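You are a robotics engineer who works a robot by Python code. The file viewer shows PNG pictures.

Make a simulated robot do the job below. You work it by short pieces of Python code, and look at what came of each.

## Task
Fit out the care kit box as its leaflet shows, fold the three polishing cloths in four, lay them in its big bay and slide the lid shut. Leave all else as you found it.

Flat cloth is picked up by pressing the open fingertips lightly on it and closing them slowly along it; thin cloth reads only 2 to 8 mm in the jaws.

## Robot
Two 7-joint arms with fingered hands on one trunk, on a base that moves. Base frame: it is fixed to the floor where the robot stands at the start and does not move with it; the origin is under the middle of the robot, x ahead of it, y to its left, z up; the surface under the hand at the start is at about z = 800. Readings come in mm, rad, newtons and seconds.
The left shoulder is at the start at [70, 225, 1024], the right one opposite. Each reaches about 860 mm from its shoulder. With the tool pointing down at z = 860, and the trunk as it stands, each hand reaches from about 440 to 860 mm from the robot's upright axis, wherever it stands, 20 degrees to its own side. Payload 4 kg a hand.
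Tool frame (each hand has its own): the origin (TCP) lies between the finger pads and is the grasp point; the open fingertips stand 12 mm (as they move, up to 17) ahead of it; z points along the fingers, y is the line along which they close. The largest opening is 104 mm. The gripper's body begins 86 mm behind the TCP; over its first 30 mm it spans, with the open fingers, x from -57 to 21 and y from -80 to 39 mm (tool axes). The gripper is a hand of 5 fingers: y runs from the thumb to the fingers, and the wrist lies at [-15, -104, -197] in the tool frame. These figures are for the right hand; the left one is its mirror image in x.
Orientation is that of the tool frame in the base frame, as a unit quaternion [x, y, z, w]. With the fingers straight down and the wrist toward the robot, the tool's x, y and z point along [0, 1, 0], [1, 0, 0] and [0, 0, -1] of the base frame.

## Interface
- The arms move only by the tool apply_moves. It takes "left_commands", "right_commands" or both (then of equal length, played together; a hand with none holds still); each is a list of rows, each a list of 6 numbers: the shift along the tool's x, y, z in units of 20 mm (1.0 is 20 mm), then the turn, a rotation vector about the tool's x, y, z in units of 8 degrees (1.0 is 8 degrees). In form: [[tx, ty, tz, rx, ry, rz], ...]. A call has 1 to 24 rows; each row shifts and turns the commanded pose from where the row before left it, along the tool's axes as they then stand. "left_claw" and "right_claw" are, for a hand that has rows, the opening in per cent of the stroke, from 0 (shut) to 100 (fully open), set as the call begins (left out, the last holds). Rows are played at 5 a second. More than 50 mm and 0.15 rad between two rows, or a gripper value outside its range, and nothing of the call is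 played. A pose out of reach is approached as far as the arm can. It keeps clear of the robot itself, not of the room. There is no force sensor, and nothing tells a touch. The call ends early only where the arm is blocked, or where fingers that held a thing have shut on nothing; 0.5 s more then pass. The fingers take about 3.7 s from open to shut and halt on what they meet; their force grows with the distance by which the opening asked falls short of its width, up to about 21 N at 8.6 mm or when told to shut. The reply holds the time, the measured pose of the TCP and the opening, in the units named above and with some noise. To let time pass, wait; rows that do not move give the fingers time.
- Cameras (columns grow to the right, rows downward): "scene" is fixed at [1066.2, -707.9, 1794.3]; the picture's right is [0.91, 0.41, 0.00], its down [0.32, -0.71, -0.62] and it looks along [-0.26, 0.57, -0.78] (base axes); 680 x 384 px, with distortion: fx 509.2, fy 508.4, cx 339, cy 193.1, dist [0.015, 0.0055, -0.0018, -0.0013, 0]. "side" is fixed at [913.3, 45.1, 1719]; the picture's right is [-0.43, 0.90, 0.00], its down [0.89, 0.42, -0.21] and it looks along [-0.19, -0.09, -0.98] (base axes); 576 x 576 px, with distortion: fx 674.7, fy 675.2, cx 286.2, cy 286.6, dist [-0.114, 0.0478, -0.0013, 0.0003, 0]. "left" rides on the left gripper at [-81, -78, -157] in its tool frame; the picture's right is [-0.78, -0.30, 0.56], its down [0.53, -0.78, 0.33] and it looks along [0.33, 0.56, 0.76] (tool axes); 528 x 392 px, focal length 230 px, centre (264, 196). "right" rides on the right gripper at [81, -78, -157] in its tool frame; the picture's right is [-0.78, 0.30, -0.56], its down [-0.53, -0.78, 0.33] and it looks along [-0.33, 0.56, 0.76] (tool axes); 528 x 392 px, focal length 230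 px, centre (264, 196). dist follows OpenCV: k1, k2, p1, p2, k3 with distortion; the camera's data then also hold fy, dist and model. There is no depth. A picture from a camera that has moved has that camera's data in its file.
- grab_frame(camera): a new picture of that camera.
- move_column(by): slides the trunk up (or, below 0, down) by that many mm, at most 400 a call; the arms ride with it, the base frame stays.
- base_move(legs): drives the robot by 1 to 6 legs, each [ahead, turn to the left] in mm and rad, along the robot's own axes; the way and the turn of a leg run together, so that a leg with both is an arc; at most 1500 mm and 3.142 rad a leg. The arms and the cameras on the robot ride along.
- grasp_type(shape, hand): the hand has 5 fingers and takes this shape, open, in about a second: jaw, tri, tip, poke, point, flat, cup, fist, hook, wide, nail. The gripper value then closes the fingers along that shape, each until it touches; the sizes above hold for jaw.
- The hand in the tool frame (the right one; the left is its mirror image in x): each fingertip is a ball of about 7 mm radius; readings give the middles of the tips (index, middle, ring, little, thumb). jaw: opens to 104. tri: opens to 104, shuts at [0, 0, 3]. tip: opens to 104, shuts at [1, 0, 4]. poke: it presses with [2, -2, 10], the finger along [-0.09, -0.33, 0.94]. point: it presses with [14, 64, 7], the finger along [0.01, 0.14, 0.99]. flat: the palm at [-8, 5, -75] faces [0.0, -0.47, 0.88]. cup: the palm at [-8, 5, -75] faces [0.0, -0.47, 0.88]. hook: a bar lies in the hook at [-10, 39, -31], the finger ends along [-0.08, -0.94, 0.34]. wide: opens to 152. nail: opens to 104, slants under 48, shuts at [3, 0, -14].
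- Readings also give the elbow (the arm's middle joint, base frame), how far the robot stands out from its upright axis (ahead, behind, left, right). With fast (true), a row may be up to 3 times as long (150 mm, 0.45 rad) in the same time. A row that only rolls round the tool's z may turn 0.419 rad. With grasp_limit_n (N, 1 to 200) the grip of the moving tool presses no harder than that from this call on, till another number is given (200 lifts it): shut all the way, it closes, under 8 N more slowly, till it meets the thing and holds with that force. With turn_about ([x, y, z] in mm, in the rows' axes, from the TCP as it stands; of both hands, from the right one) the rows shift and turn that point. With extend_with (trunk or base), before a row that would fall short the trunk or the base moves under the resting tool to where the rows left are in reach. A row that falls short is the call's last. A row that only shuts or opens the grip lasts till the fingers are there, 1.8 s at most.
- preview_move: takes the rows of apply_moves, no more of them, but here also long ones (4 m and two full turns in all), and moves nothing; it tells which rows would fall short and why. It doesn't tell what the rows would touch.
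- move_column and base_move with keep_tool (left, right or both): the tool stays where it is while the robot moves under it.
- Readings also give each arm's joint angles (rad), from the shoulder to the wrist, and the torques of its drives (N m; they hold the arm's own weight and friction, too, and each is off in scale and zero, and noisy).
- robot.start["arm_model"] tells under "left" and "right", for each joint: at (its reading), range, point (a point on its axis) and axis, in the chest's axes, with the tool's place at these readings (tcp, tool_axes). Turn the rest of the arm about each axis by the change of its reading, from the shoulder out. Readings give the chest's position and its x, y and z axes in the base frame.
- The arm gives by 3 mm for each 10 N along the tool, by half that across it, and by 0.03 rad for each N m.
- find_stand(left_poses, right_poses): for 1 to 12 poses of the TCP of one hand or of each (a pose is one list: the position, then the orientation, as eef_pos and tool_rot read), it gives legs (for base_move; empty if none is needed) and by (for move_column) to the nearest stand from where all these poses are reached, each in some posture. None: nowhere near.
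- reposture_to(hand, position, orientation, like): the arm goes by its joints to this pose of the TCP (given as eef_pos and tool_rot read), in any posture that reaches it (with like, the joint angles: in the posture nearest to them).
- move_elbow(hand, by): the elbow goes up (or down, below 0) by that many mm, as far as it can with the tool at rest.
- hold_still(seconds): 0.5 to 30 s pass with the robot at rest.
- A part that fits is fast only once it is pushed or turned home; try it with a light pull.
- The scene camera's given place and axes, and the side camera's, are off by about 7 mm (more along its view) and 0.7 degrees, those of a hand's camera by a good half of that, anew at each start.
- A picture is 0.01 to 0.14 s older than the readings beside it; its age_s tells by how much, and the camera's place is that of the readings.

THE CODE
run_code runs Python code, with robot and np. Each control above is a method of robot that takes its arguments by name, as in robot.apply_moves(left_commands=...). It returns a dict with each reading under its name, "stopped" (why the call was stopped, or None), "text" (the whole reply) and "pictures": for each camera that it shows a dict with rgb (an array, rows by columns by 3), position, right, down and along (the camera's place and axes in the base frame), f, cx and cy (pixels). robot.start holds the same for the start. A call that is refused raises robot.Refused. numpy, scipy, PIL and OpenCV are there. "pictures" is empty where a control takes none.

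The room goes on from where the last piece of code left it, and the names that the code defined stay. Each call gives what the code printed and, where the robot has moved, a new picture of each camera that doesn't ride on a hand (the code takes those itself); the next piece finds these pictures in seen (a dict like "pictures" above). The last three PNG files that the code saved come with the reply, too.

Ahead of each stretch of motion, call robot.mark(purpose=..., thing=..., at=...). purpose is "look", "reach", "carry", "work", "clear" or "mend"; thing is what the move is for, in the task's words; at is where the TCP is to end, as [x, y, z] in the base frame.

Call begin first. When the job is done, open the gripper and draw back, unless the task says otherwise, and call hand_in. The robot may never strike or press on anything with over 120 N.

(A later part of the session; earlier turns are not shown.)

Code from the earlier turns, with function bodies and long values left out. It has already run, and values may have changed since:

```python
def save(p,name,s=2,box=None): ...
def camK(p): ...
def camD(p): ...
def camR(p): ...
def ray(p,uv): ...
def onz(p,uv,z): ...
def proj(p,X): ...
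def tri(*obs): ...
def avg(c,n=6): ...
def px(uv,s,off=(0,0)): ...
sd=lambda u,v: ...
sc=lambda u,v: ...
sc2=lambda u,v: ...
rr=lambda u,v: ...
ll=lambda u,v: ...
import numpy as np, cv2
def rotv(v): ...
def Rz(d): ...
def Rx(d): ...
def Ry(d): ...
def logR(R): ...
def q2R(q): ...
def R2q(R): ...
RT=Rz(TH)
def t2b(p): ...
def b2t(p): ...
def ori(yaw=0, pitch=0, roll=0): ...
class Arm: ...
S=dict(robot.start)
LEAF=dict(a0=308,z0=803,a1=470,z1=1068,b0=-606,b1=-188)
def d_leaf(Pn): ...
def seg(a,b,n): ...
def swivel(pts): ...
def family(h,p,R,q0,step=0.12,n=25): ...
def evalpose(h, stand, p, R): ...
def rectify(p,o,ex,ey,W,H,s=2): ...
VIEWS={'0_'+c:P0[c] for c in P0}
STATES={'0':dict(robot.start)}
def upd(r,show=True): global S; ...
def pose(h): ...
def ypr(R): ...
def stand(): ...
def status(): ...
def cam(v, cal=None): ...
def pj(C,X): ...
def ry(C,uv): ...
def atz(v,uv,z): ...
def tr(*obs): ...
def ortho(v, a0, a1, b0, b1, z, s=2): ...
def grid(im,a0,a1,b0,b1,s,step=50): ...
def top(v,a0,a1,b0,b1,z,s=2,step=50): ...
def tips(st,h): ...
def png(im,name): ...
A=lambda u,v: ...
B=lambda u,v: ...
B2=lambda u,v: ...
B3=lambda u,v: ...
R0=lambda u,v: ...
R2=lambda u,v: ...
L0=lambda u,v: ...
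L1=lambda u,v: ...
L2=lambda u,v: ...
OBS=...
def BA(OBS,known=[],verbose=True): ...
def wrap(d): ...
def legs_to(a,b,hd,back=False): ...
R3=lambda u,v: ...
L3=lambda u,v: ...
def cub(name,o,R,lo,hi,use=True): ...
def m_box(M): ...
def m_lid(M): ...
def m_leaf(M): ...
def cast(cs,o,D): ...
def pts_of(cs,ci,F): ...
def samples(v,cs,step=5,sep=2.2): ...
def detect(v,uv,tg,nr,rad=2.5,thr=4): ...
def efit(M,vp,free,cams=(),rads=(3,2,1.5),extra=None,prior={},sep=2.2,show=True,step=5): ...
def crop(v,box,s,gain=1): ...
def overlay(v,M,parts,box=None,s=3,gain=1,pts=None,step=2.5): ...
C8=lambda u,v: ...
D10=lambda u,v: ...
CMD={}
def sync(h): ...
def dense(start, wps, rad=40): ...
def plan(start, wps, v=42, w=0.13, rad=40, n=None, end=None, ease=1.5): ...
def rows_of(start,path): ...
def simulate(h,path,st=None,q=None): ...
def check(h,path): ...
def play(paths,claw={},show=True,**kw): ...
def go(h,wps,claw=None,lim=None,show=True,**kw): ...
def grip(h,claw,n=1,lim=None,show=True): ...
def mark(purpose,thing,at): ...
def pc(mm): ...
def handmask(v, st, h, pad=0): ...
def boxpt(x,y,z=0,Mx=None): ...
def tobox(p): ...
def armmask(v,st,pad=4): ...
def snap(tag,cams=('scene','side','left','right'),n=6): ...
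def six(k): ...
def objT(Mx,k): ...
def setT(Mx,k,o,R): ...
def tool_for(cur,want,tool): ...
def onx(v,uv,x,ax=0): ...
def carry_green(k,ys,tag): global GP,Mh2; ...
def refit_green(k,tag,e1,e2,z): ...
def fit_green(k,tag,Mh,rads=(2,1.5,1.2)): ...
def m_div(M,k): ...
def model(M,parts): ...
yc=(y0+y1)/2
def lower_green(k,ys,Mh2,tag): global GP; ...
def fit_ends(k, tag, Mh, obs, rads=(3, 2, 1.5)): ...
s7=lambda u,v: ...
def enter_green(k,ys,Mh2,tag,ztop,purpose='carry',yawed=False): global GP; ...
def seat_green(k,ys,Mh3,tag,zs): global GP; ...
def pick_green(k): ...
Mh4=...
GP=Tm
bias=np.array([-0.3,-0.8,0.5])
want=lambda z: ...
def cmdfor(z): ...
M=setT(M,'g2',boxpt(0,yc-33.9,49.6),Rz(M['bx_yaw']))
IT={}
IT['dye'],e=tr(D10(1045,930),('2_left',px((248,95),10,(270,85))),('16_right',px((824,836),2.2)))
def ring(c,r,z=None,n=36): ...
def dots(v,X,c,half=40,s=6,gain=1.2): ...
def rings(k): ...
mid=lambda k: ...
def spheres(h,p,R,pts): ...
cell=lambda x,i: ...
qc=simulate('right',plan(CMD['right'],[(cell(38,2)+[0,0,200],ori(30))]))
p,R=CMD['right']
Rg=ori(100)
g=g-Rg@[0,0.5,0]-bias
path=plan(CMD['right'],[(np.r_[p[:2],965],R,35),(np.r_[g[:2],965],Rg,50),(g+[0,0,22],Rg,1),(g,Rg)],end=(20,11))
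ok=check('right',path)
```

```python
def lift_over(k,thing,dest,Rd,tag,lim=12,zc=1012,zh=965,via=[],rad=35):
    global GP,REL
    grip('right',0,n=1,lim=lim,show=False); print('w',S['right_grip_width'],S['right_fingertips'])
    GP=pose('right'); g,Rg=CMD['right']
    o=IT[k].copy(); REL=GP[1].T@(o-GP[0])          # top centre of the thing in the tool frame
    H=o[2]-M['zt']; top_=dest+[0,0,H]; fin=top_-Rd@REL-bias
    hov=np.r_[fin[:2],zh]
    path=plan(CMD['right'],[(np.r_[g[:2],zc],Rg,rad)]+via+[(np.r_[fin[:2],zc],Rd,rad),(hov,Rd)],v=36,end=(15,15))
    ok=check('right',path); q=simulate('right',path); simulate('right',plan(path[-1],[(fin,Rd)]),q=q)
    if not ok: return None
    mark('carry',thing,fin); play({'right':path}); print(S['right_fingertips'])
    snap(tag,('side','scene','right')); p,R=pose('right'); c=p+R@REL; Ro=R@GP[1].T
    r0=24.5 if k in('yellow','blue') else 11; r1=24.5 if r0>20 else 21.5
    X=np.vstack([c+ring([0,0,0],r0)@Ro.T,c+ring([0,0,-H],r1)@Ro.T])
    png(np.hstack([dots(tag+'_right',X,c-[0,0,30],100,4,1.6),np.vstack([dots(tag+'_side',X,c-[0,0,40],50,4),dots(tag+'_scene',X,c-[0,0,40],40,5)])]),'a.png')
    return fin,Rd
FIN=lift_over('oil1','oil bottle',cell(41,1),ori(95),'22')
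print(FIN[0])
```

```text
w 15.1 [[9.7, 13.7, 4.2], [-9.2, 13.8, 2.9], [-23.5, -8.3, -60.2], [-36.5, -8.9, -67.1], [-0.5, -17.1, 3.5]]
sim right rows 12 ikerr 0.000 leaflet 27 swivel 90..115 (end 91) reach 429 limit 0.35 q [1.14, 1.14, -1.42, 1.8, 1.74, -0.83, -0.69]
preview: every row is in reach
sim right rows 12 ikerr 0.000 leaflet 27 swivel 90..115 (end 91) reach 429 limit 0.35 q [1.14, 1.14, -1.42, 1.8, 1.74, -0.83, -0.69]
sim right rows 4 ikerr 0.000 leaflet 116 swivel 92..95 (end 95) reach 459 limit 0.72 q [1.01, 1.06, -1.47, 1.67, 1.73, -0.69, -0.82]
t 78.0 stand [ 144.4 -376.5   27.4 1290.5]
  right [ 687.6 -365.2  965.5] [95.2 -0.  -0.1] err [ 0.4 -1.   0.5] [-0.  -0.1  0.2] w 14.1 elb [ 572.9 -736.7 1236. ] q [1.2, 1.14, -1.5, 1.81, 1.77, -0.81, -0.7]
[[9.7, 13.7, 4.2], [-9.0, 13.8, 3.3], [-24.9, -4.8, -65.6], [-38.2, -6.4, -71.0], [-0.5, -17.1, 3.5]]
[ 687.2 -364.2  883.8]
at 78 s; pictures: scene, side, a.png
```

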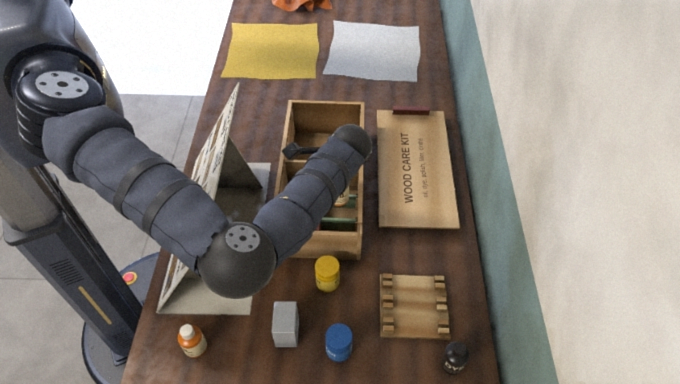

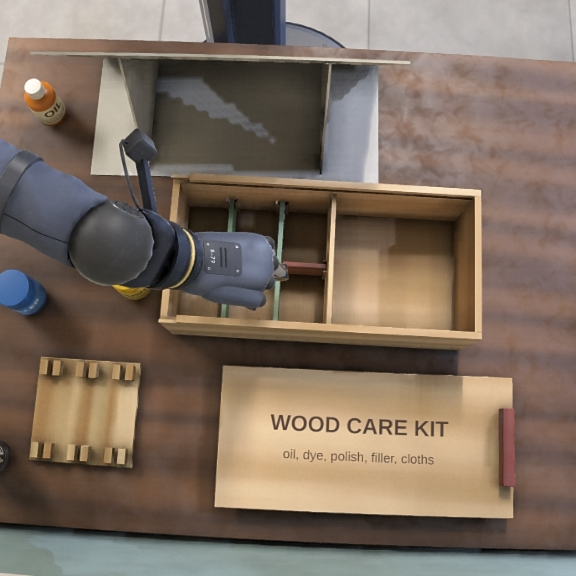

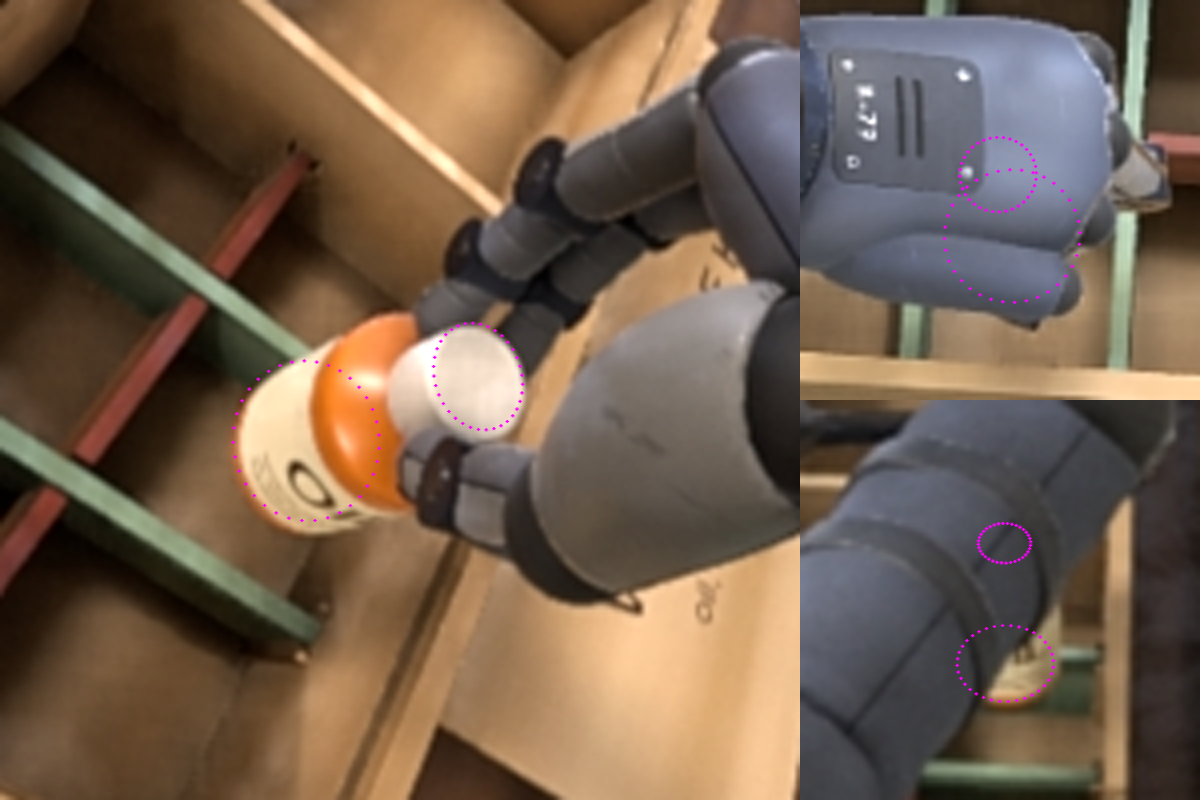

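```python
def set_down(FIN,thing,d=(0,0,0),op=36):
    fin,Rd=FIN; fin=fin+d
    mark('carry',thing,fin)
    go('right',[(np.r_[fin[:2],CMD['right'][0][2]-15],Rd,8),(fin,Rd)],v=22,end=(8,6))
    if pose('right')[0][2]-fin[2]>3.5: print('resists'); return False
    mark('clear',thing,np.r_[fin[:2],960]); grip('right',pc(op),show=False); return True
def reach_item(k,thing,Rg,via,op,dz=3.5,zc=970,tag=None,oy=0.5,rad=35):
    p,R=CMD['right']; g=IT[k]-[0,0,dz]-Rg@[0,oy,0]-bias
    path=plan(CMD['right'],[(np.r_[p[:2],zc],R,rad)]+via+[(np.r_[g[:2],zc-5],Rg,40),(g,Rg)],end=(20,11))
    ok=check('right',path)
    if not ok: return
    mark('reach',thing,g)
    if op is None: play({'right':path})
    else:
        i=next(i for i,x in enumerate(path) if x[0][2]>925)+1
        play({'right':path[:i]},show=False); play({'right':path[i:]},{'right':pc(op)})
    snap(tag,('side','right'))
    png(overlay(tag+'_right',M,[],s=2.2,gain=1.4,pts=ring(IT[k],24.5 if k in('yellow','blue') else 11,n=12)),'a.png')
if set_down(FIN,'oil bottle',(0,2,-0.5)):
    reach_item('oil2','oil bottle',ori(100),[(np.array([590,-715,975]),ori(100),110)],None,tag='23')
```

```text
t 80.1 stand [ 144.1 -376.8   27.4 1290.8]
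  right [ 687.6 -363.1  885.5] [95.2 -0.1 -0.2] err [ 0.4 -0.9  2.2] [-0.  -0.2  0.2] w 14.3 elb [ 577.4 -718.  1206. ] q [1.08, 1.06, -1.56, 1.67, 1.77, -0.66, -0.83]
sim right rows 20 ikerr 0.000 leaflet 12 swivel 95..142 (end 142) reach 454 limit 0.26 q [1.18, 2.11, -2.28, 2.12, 2.26, -0.6, -2.1]
preview: every row is in reach
t 86.3 stand [ 143.9 -376.6   27.4 1289.5]
  right [ 415.1 -681.9  880.1] [100.   0.   0.] err [-0.7 -1.4  0.6] [0. 0. 0.] w 34.3 elb [ 304.3 -871.9 1338. ] q [1.19, 2.13, -2.28, 2.12, 2.24, -0.62, -2.08]
at 86 s; pictures: scene, side, a.png
```

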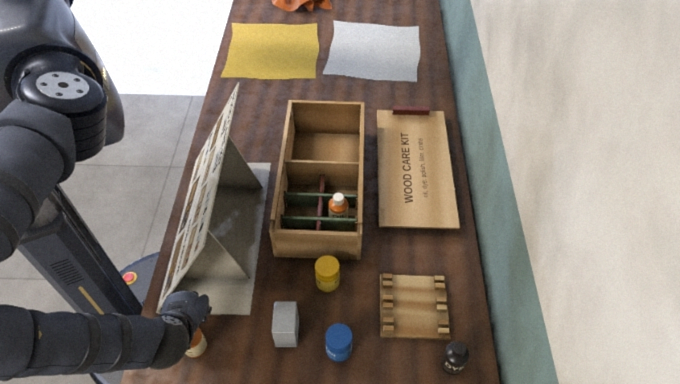

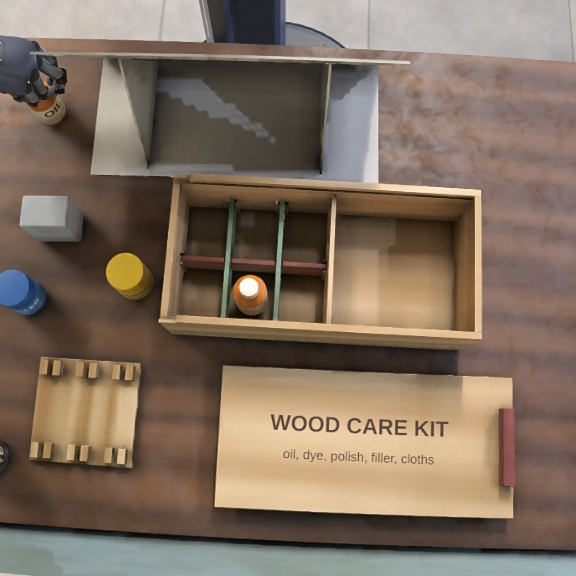

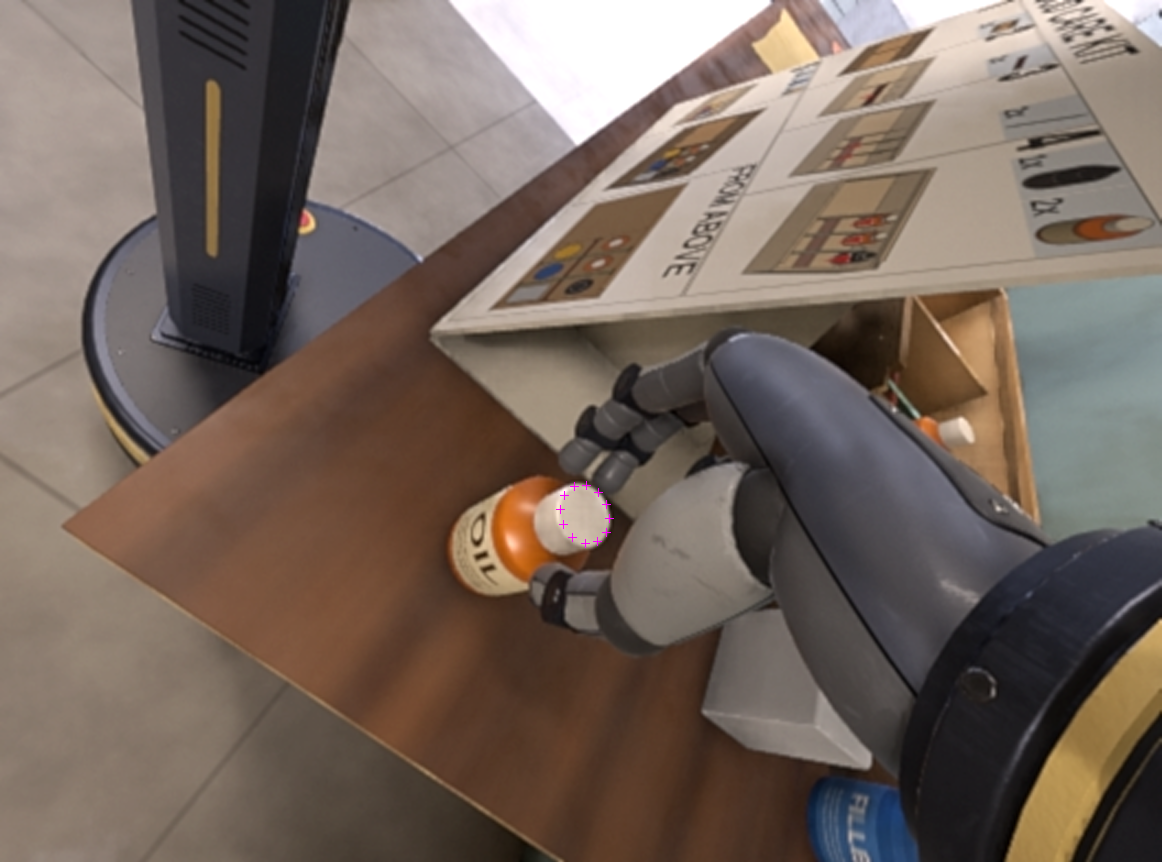

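```python
M['bx_f']=5.5
FIN=lift_over('oil2','oil bottle',cell(38,0)+[0,-1,0],ori(38),'24',via=[(np.array([600,-700,1012]),ori(95),100)])
print(FIN[0])
```

```text
w 15.0 [[8.7, 14.5, 4.3], [-8.6, 14.7, 4.1], [-25.0, -7.0, -58.3], [-35.4, -7.7, -66.5], [-0.6, -17.8, 2.7]]
sim right rows 23 ikerr 0.000 leaflet 11 swivel 71..140 (end 71) reach 386 limit 0.15 q [0.81, 0.87, -1.06, 2.04, 0.61, -1.25, 0.9]
preview: every row is in reach
sim right rows 23 ikerr 0.000 leaflet 11 swivel 71..140 (end 71) reach 386 limit 0.15 q [0.81, 0.87, -1.06, 2.04, 0.61, -1.25, 0.9]
sim right rows 4 ikerr 0.000 leaflet 46 swivel 71..72 (end 72) reach 404 limit 0.49 q [0.68, 0.83, -1.13, 1.91, 0.46, -1.08, 0.92]
t 92.9 stand [ 144.4 -376.6   27.4 1291. ]
  right [ 683.7 -298.   965.7] [37.9 -0.1 -0.1] err [-0.1 -1.3  0.7] [-0.2 -0.  -0.1] w 15.1 elb [ 574.9 -682.3 1150. ] q [0.85, 0.89, -1.12, 2.04, 0.62, -1.23, 0.92]
[[8.7, 14.5, 4.3], [-8.8, 14.7, 2.9], [-24.7, -4.7, -64.9], [-36.9, -4.9, -71.3], [-0.8, -16.6, 2.8]]
[ 683.7 -296.7  885.1]
at 93 s; pictures: scene, side, a.png
```

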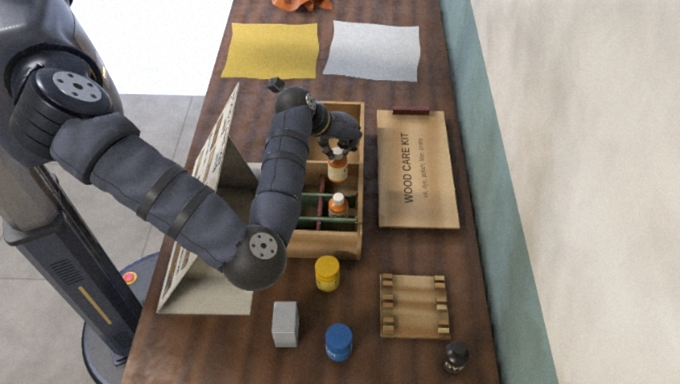

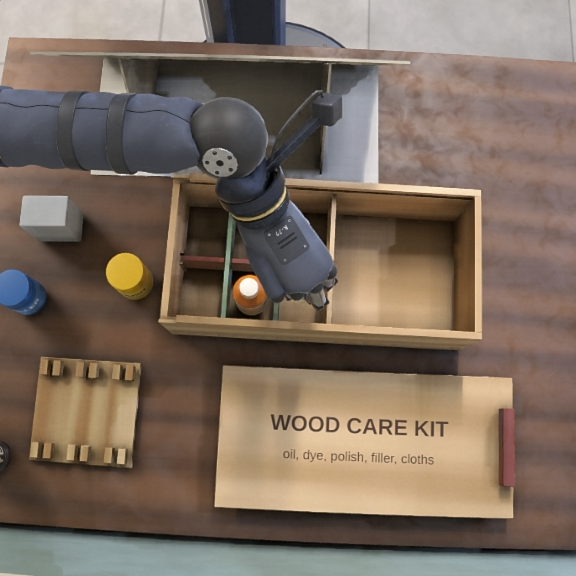

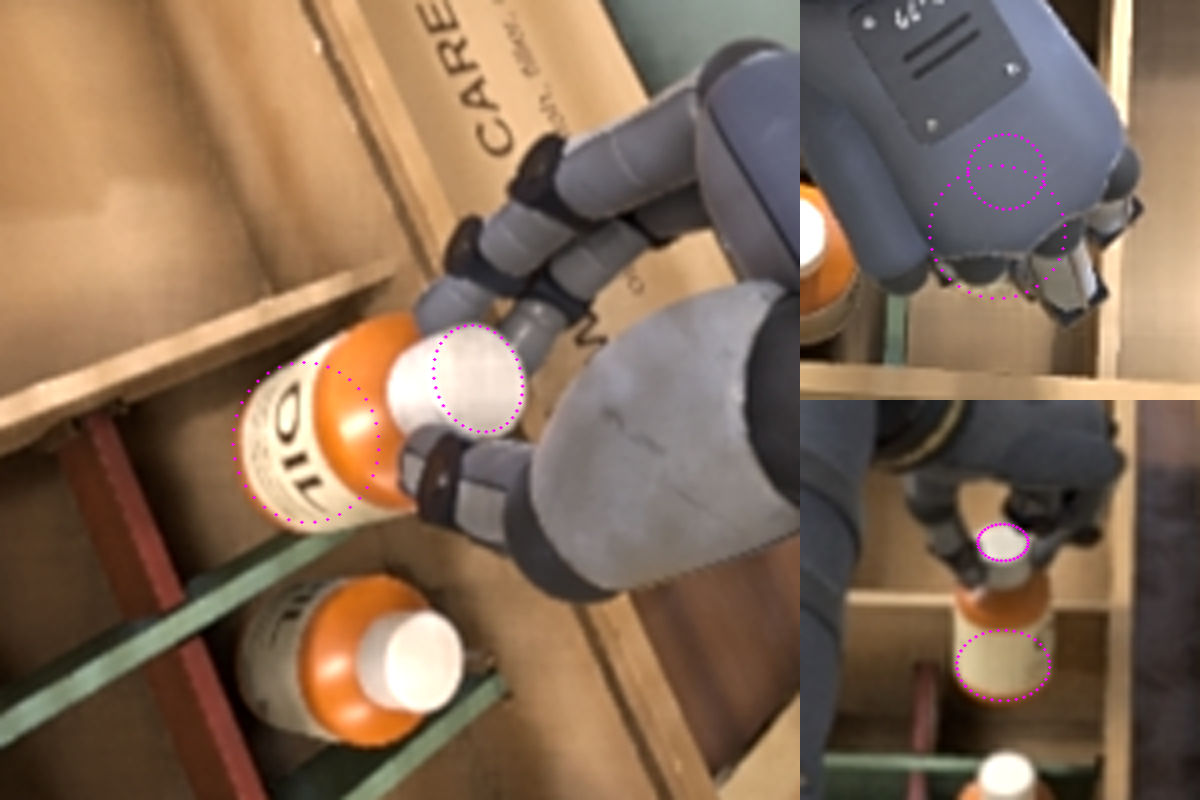

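```python
if set_down(FIN,'oil bottle',(1,2,-0.5),op=35):
    reach_item('dye','dye bottle',ori(25),[],None,tag='25')
```

```text
t 94.8 stand [ 144.2 -376.7   27.4 1290.6]
  right [ 684.7 -295.4  885.8] [37.9  0.   0. ] err [ 0.  -0.8  1.2] [ 0.   0.  -0.1] w 15.1 elb [ 561.5 -675.7 1121. ] q [0.74, 0.84, -1.19, 1.9, 0.46, -1.06, 0.96]
sim right rows 19 ikerr 0.000 leaflet 58 swivel 74..97 (end 94) reach 602 limit 0.48 q [0.72, 1.16, -0.98, 0.83, 1.86, -0.63, -0.61]
preview: every row is in reach
t 101.3 stand [ 144.3 -376.8   27.4 1290.7]
  right [ 917.9 -700.7  880.8] [25.2 -0.1 -0.1] err [0.3 0.2 1.3] [-0.2 -0.   0.2] w 34.3 elb [ 538.6 -759.3 1188. ] q [0.72, 1.16, -0.96, 0.84, 1.84, -0.64, -0.6]
at 101 s; pictures: scene, side, a.png
```

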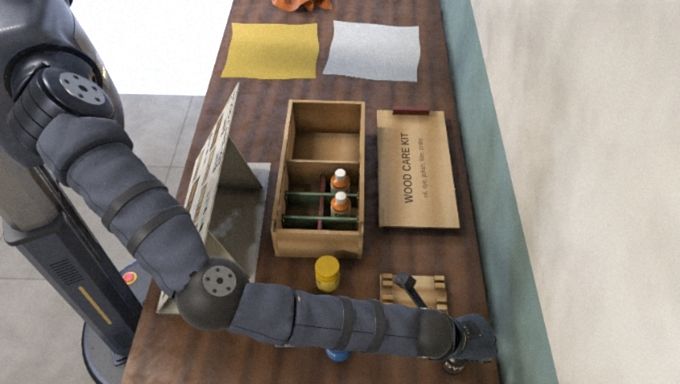

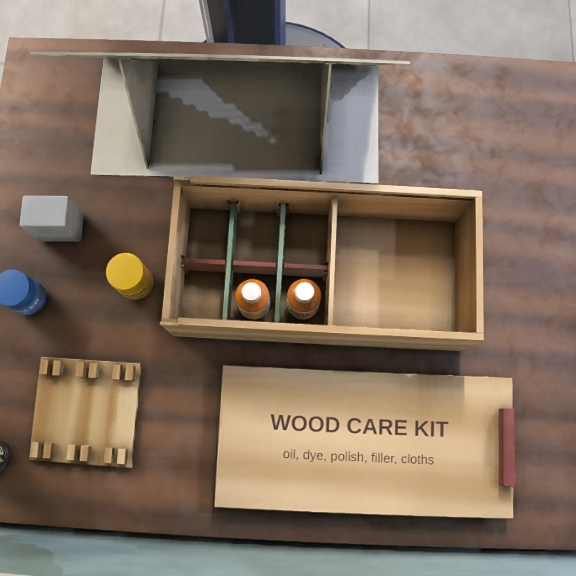

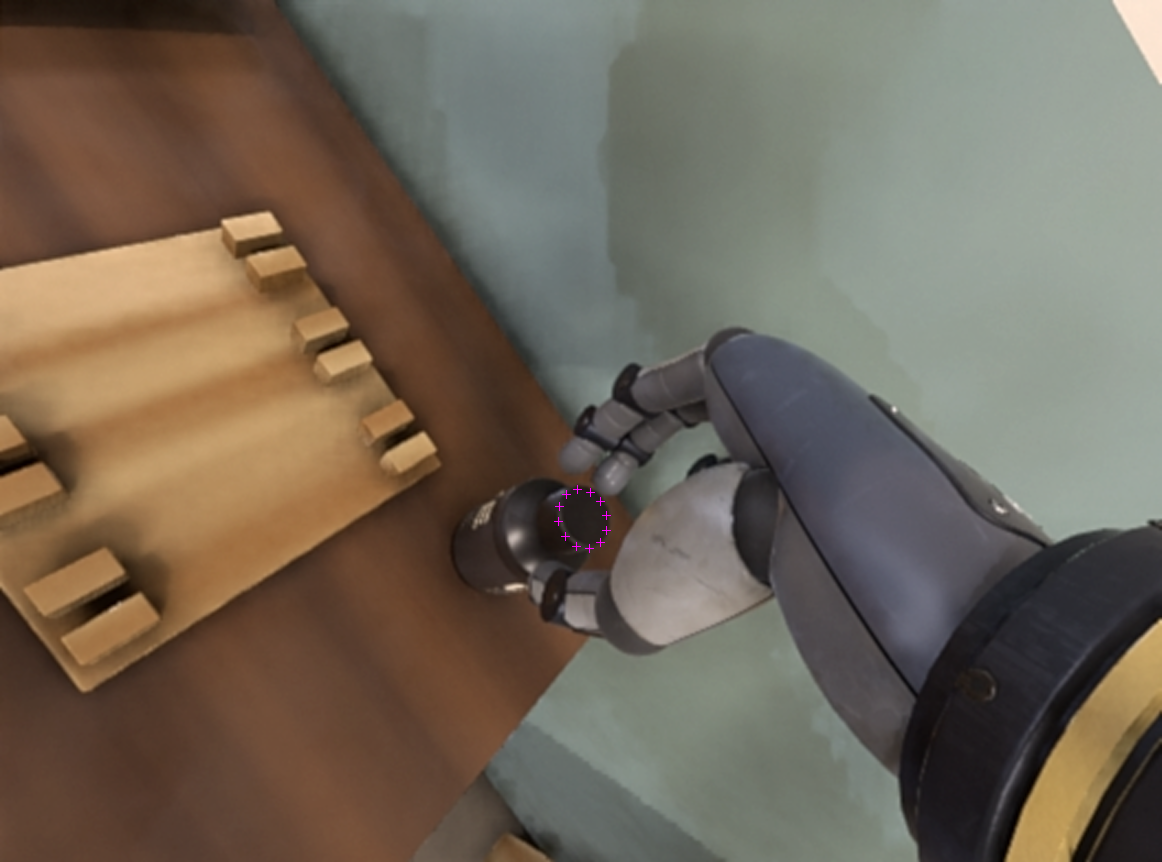

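```python
def refit_box(views,rads=(4,3,2,1.5)):
    global M
    M=efit(M,{v:['box'] for v in views},['bx_a','bx_b','bx_yaw'],rads=rads)
    M=setT(M,'red',boxpt(0,yc,49.6),Rz(M['bx_yaw']-90)); M=setT(M,'g1',boxpt(0,yc+33.9,49.6),Rz(M['bx_yaw'])); M=setT(M,'g2',boxpt(0,yc-33.9,49.6),Rz(M['bx_yaw']))
snap('25',('scene',)); refit_box(['25_side','25_scene'])
png(overlay('25_side',M,['box','red','g1','g2'],(150,160,500,360),4),'b.png')
FIN=lift_over('dye','dye bottle',cell(34,2)+[0,1,0],ori(30),'26')
print(FIN[0])
```

```text
bx_a 648.82(0.04), bx_b -270.35(0.05), bx_yaw -0.59(0.02)
{'25_side': (544, 0.13), '25_scene': (453, 0.12)}
w 15.0 [[9.4, 14.1, 3.6], [-9.6, 15.7, 3.4], [-25.6, -7.5, -59.4], [-36.0, -6.9, -65.7], [-0.3, -15.1, 3.2]]
sim right rows 17 ikerr 0.000 leaflet 94 swivel 89..98 (end 90) reach 597 limit 0.26 q [0.74, 1.3, -1.12, 2.22, 0.63, -1.03, 1.06]
preview: every row is in reach
sim right rows 17 ikerr 0.000 leaflet 94 swivel 89..98 (end 90) reach 597 limit 0.26 q [0.74, 1.3, -1.12, 2.22, 0.63, -1.03, 1.06]
sim right rows 4 ikerr 0.000 leaflet 70 swivel 91..92 (end 92) reach 360 limit 0.31 q [0.61, 1.21, -1.19, 2.08, 0.41, -0.9, 1.14]
t 106.6 stand [ 144.4 -376.6   27.4 1289.7]
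  right [ 682.2 -426.7  966. ] [30.1 -0.   0.1] err [0.6 0.2 1. ] [0.1 0.1 0.1] w 15.0 elb [ 522.2 -788.2 1220. ] q [0.75, 1.31, -1.12, 2.22, 0.64, -1.02, 1.05]
[[9.4, 14.1, 3.6], [-8.9, 15.5, 3.7], [-25.4, -4.2, -66.6], [-36.3, -5.7, -69.7], [-0.3, -15.1, 3.2]]
[ 681.6 -426.9  885.7]
at 107 s; pictures: scene, side, b.png, a.png
```

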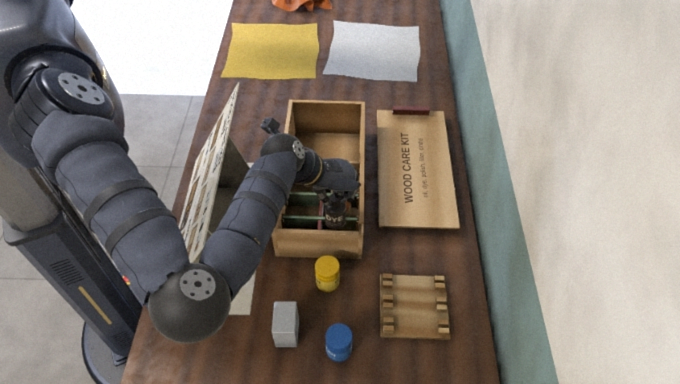

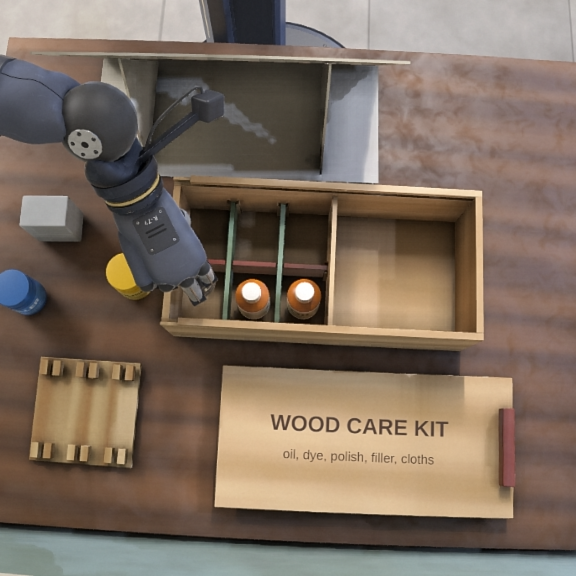

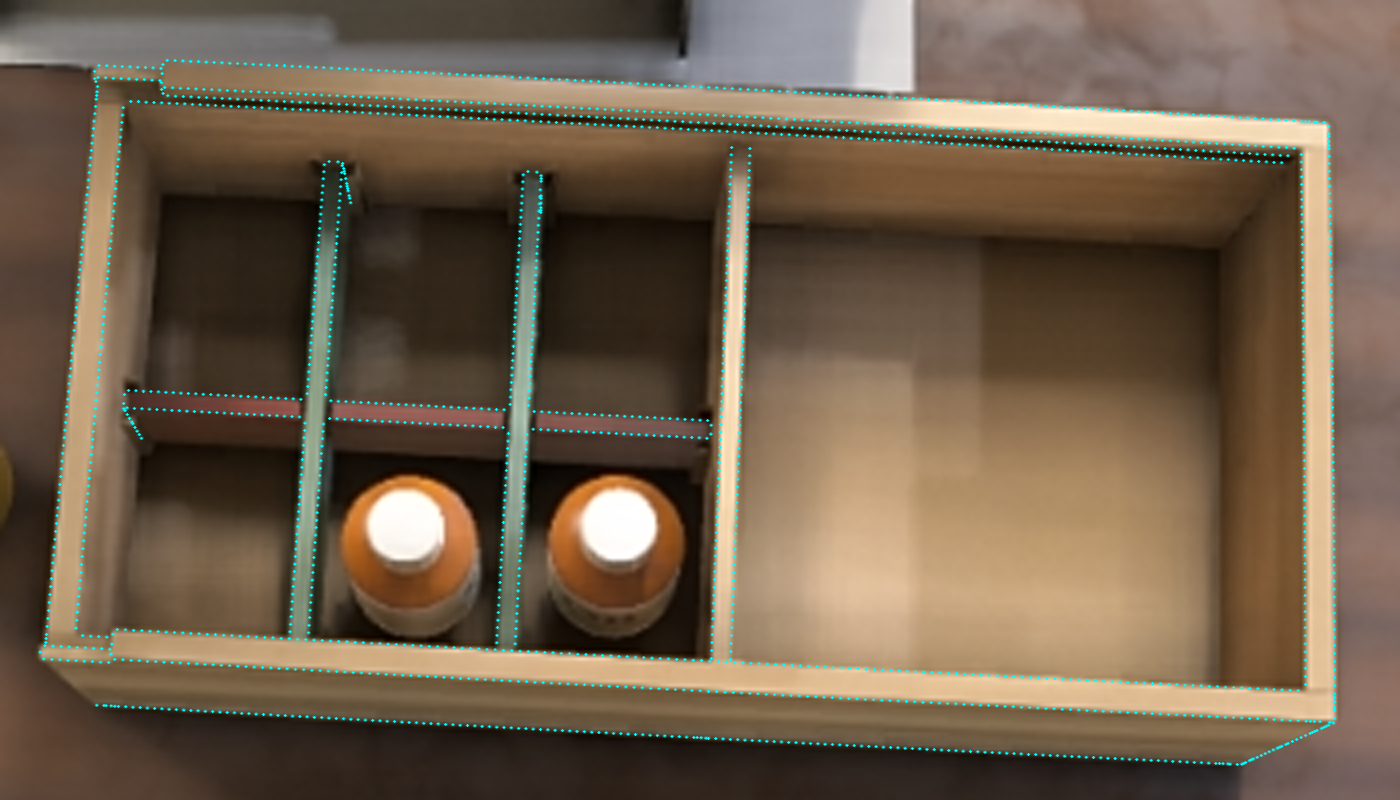

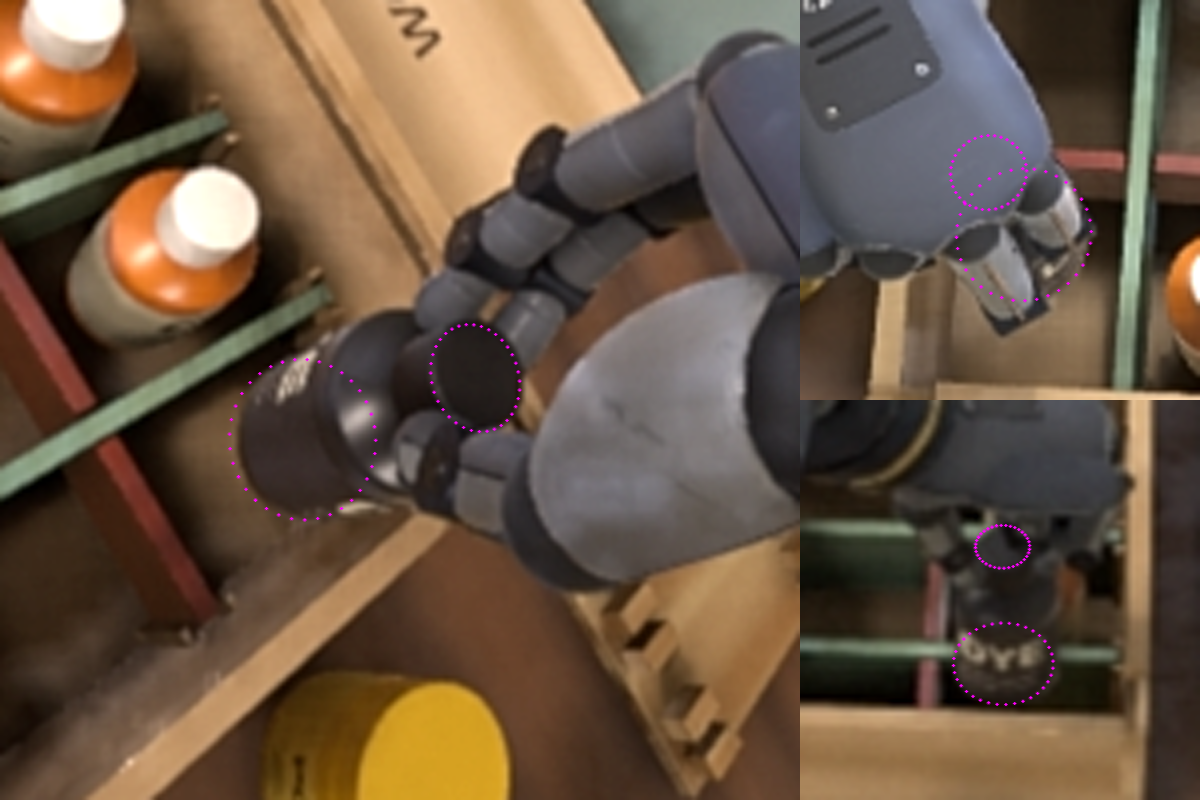

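```python
ok=set_down(FIN,'dye bottle',(0,0,-0.7),op=32)
def intool(v,uv,x):
    st=STATES[v.split('_')[0]];h=v.split('_')[1];p=b2t(st[h+'_eef_pos']);R=RT.T@q2R(st[h+'_tool_rot']);o,d=ry(cam(v),uv);o=R.T@(o-p);d=R.T@d;return o+d*(x-o[0])/d[0]
def toolview(v,x,s=5,y=(-85,85),z=(-110,20)):
    st=STATES[v.split('_')[0]];h=v.split('_')[1];p=b2t(st[h+'_eef_pos']);R=RT.T@q2R(st[h+'_tool_rot'])
    gy,gz=np.meshgrid(np.arange(y[0],y[1],1/s),np.arange(z[0],z[1],1/s));C=cam(v)
    uv=pj(C,p+np.c_[np.full(gy.size,x),gy.ravel(),gz.ravel()]@R.T)
    im=cv2.remap(np.clip(C['rgb']*1.5,0,255).astype(np.uint8),uv[:,0].reshape(gy.shape).astype(np.float32),uv[:,1].reshape(gy.shape).astype(np.float32),cv2.INTER_CUBIC)
    for a in range(y[0]//10*10+10,y[1],10):
        for b in range(z[0]//10*10+10,z[1],10): cv2.drawMarker(im,(int((a-y[0])*s),int((b-z[0])*s)),(255,0,255),cv2.MARKER_CROSS,5,1)
        if a%20==0: cv2.putText(im,str(a),(int((a-y[0])*s)-10,12),0,0.4,(0,255,255),1)
    for b in range(z[0]//10*10+10,z[1],10): cv2.putText(im,str(b),(0,int((b-z[0])*s)+4),0,0.4,(0,255,255),1)
    return im
png(np.vstack([np.hstack([toolview('21_right',0,4.5),toolview('21_right',12,4.5)]),np.hstack([toolview('3_right',0,4.5),toolview('3_right',10,4.5)])]),'a.png')
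```

```text
t 109.1 stand [ 144.3 -376.8   27.4 1289.7]
  right [ 681.8 -426.8  886.7] [30.  -0.   0.1] err [0.3 0.1 1.7] [ 0.1  0.1 -0. ] w 15.0 elb [ 520.9 -775.7 1185. ] q [0.6, 1.22, -1.18, 2.08, 0.42, -0.9, 1.13]
at 111 s; pictures: scene, side, a.png
```

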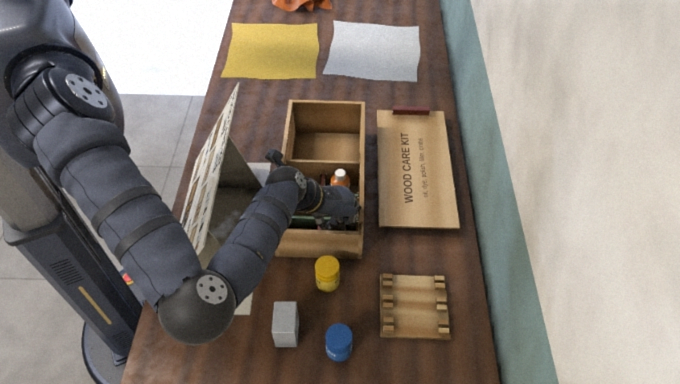

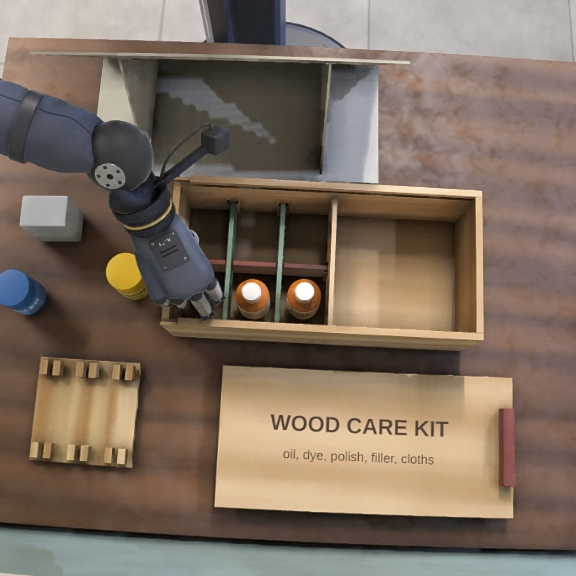

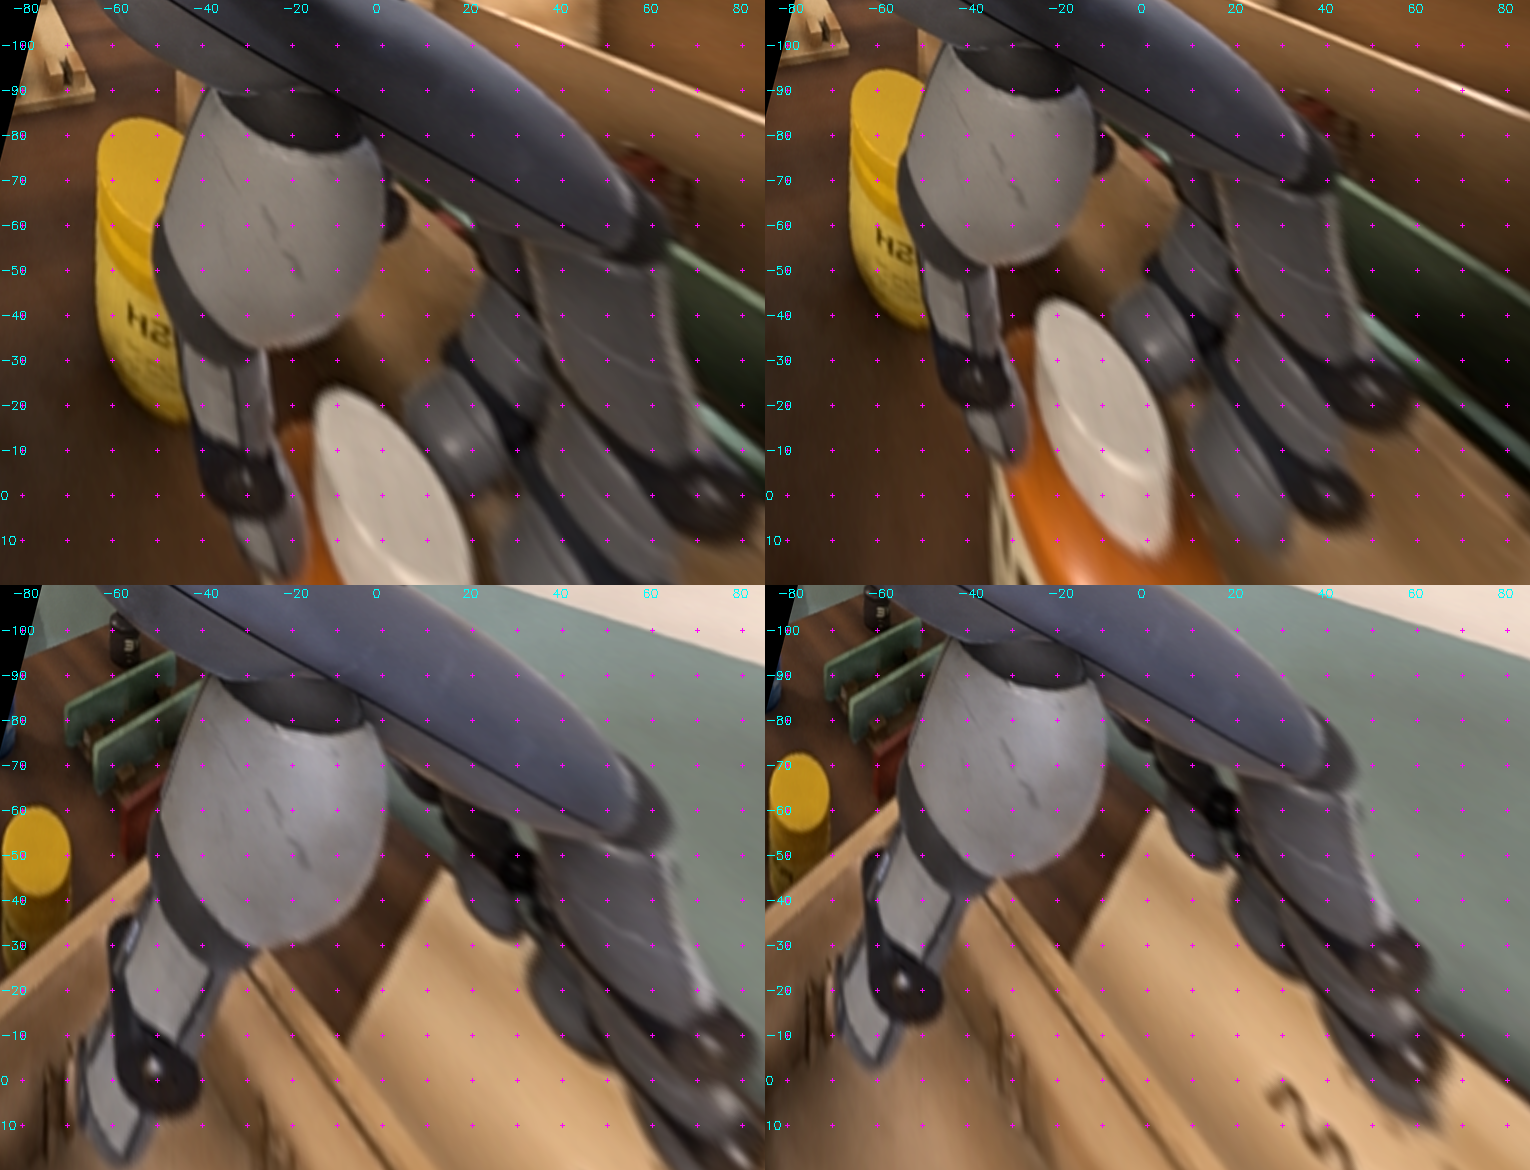

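```python
reach_item('yellow','polish jar',ori(15,-6),[],64,dz=5.5,tag='27',zc=965)
snap('27',('scene',)); refit_box(['27_side','27_scene'])
path=plan(CMD['right'],[(np.r_[CMD['right'][0][:2],1005],None,35),(np.r_[cell(-31,0)[:2],1005],ori(14,-6),35),(np.r_[cell(-31,0)[:2],868],None)])
simulate('right',path)
```

```text
sim right rows 11 ikerr 0.000 leaflet 65 swivel 91..107 (end 107) reach 360 limit 0.26 q [0.52, 1.41, -1.23, 2.08, 0.43, -0.84, 1.37]
preview: every row is in reach
t 113.6 stand [ 144.2 -376.7   27.4 1289.7]
  right [ 669.8 -528.9  862.6] [15.1 -5.7  0.1] err [ 0.6 -0.3  0.5] [ 0.2 -0.3  0.1] w 64.9 elb [ 493.4 -813.1 1230. ] q [0.48, 1.41, -1.19, 2.08, 0.43, -0.84, 1.36]
bx_a 648.81(0.04), bx_b -270.33(0.05), bx_yaw -0.59(0.02)
{'27_side': (548, 0.13), '27_scene': (292, 0.12)}
sim right rows 14 ikerr 0.000 leaflet 22 swivel 66..107 (end 67) reach 383 limit 0.16 q [0.7, 0.69, -1.26, 1.99, 0.33, -1.49, 1.45]
at 114 s; pictures: scene, side, a.png
```

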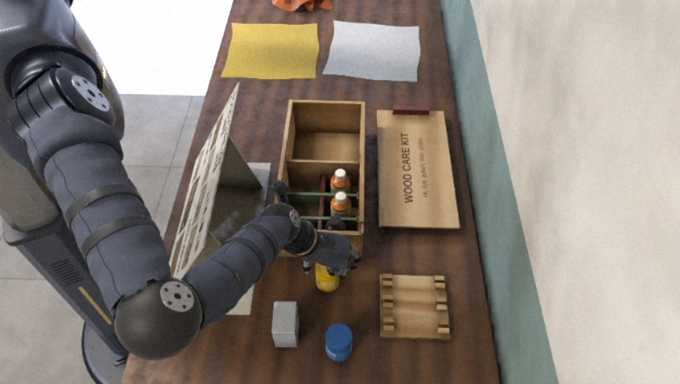

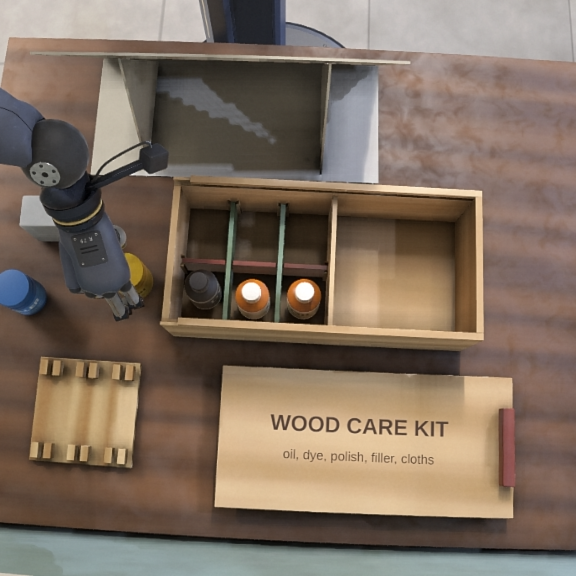

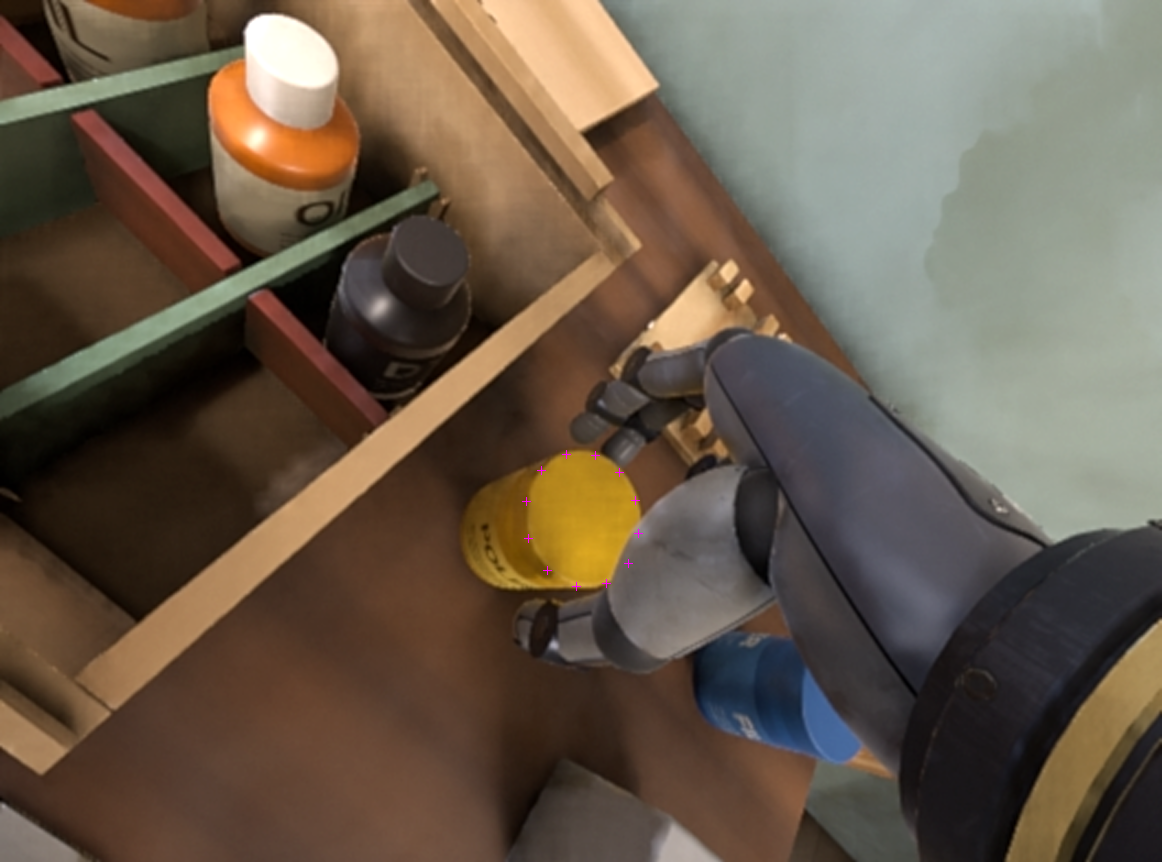

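```python
FIN=lift_over('yellow','polish jar',cell(-32,0)+[0,-2,0],ori(14,-6),'28',zc=1000,zh=945)
print(FIN[0])
```

```text
w 38.8 [[9.5, 24.9, 3.8], [-8.2, 25.1, 4.0], [-25.5, -6.2, -64.7], [-37.1, -5.6, -69.4], [0.5, -32.3, 2.8]]
sim right rows 14 ikerr 0.000 leaflet 47 swivel 66..107 (end 66) reach 352 limit 0.16 q [0.8, 0.71, -1.18, 2.13, 0.47, -1.67, 1.42]
preview: every row is in reach
sim right rows 14 ikerr 0.000 leaflet 47 swivel 66..107 (end 66) reach 352 limit 0.16 q [0.8, 0.71, -1.18, 2.13, 0.47, -1.67, 1.42]
sim right rows 4 ikerr 0.000 leaflet 22 swivel 66..67 (end 67) reach 382 limit 0.36 q [0.7, 0.69, -1.26, 1.99, 0.33, -1.49, 1.45]
t 119.1 stand [ 144.4 -376.3   27.4 1289.8]
  right [ 617.5 -293.3  946.3] [14.1 -5.9 -0. ] err [0.1 0.1 1.3] [ 0.  -0.1  0.1] w 38.8 elb [ 579.3 -635.5 1122. ] q [0.84, 0.72, -1.22, 2.14, 0.49, -1.66, 1.45]
[[9.5, 24.9, 3.8], [-8.2, 25.1, 4.0], [-24.8, -3.6, -66.0], [-36.7, -5.6, -70.9], [0.5, -32.3, 2.8]]
[ 617.4 -293.4  867.7]
at 119 s; pictures: scene, side, a.png
```

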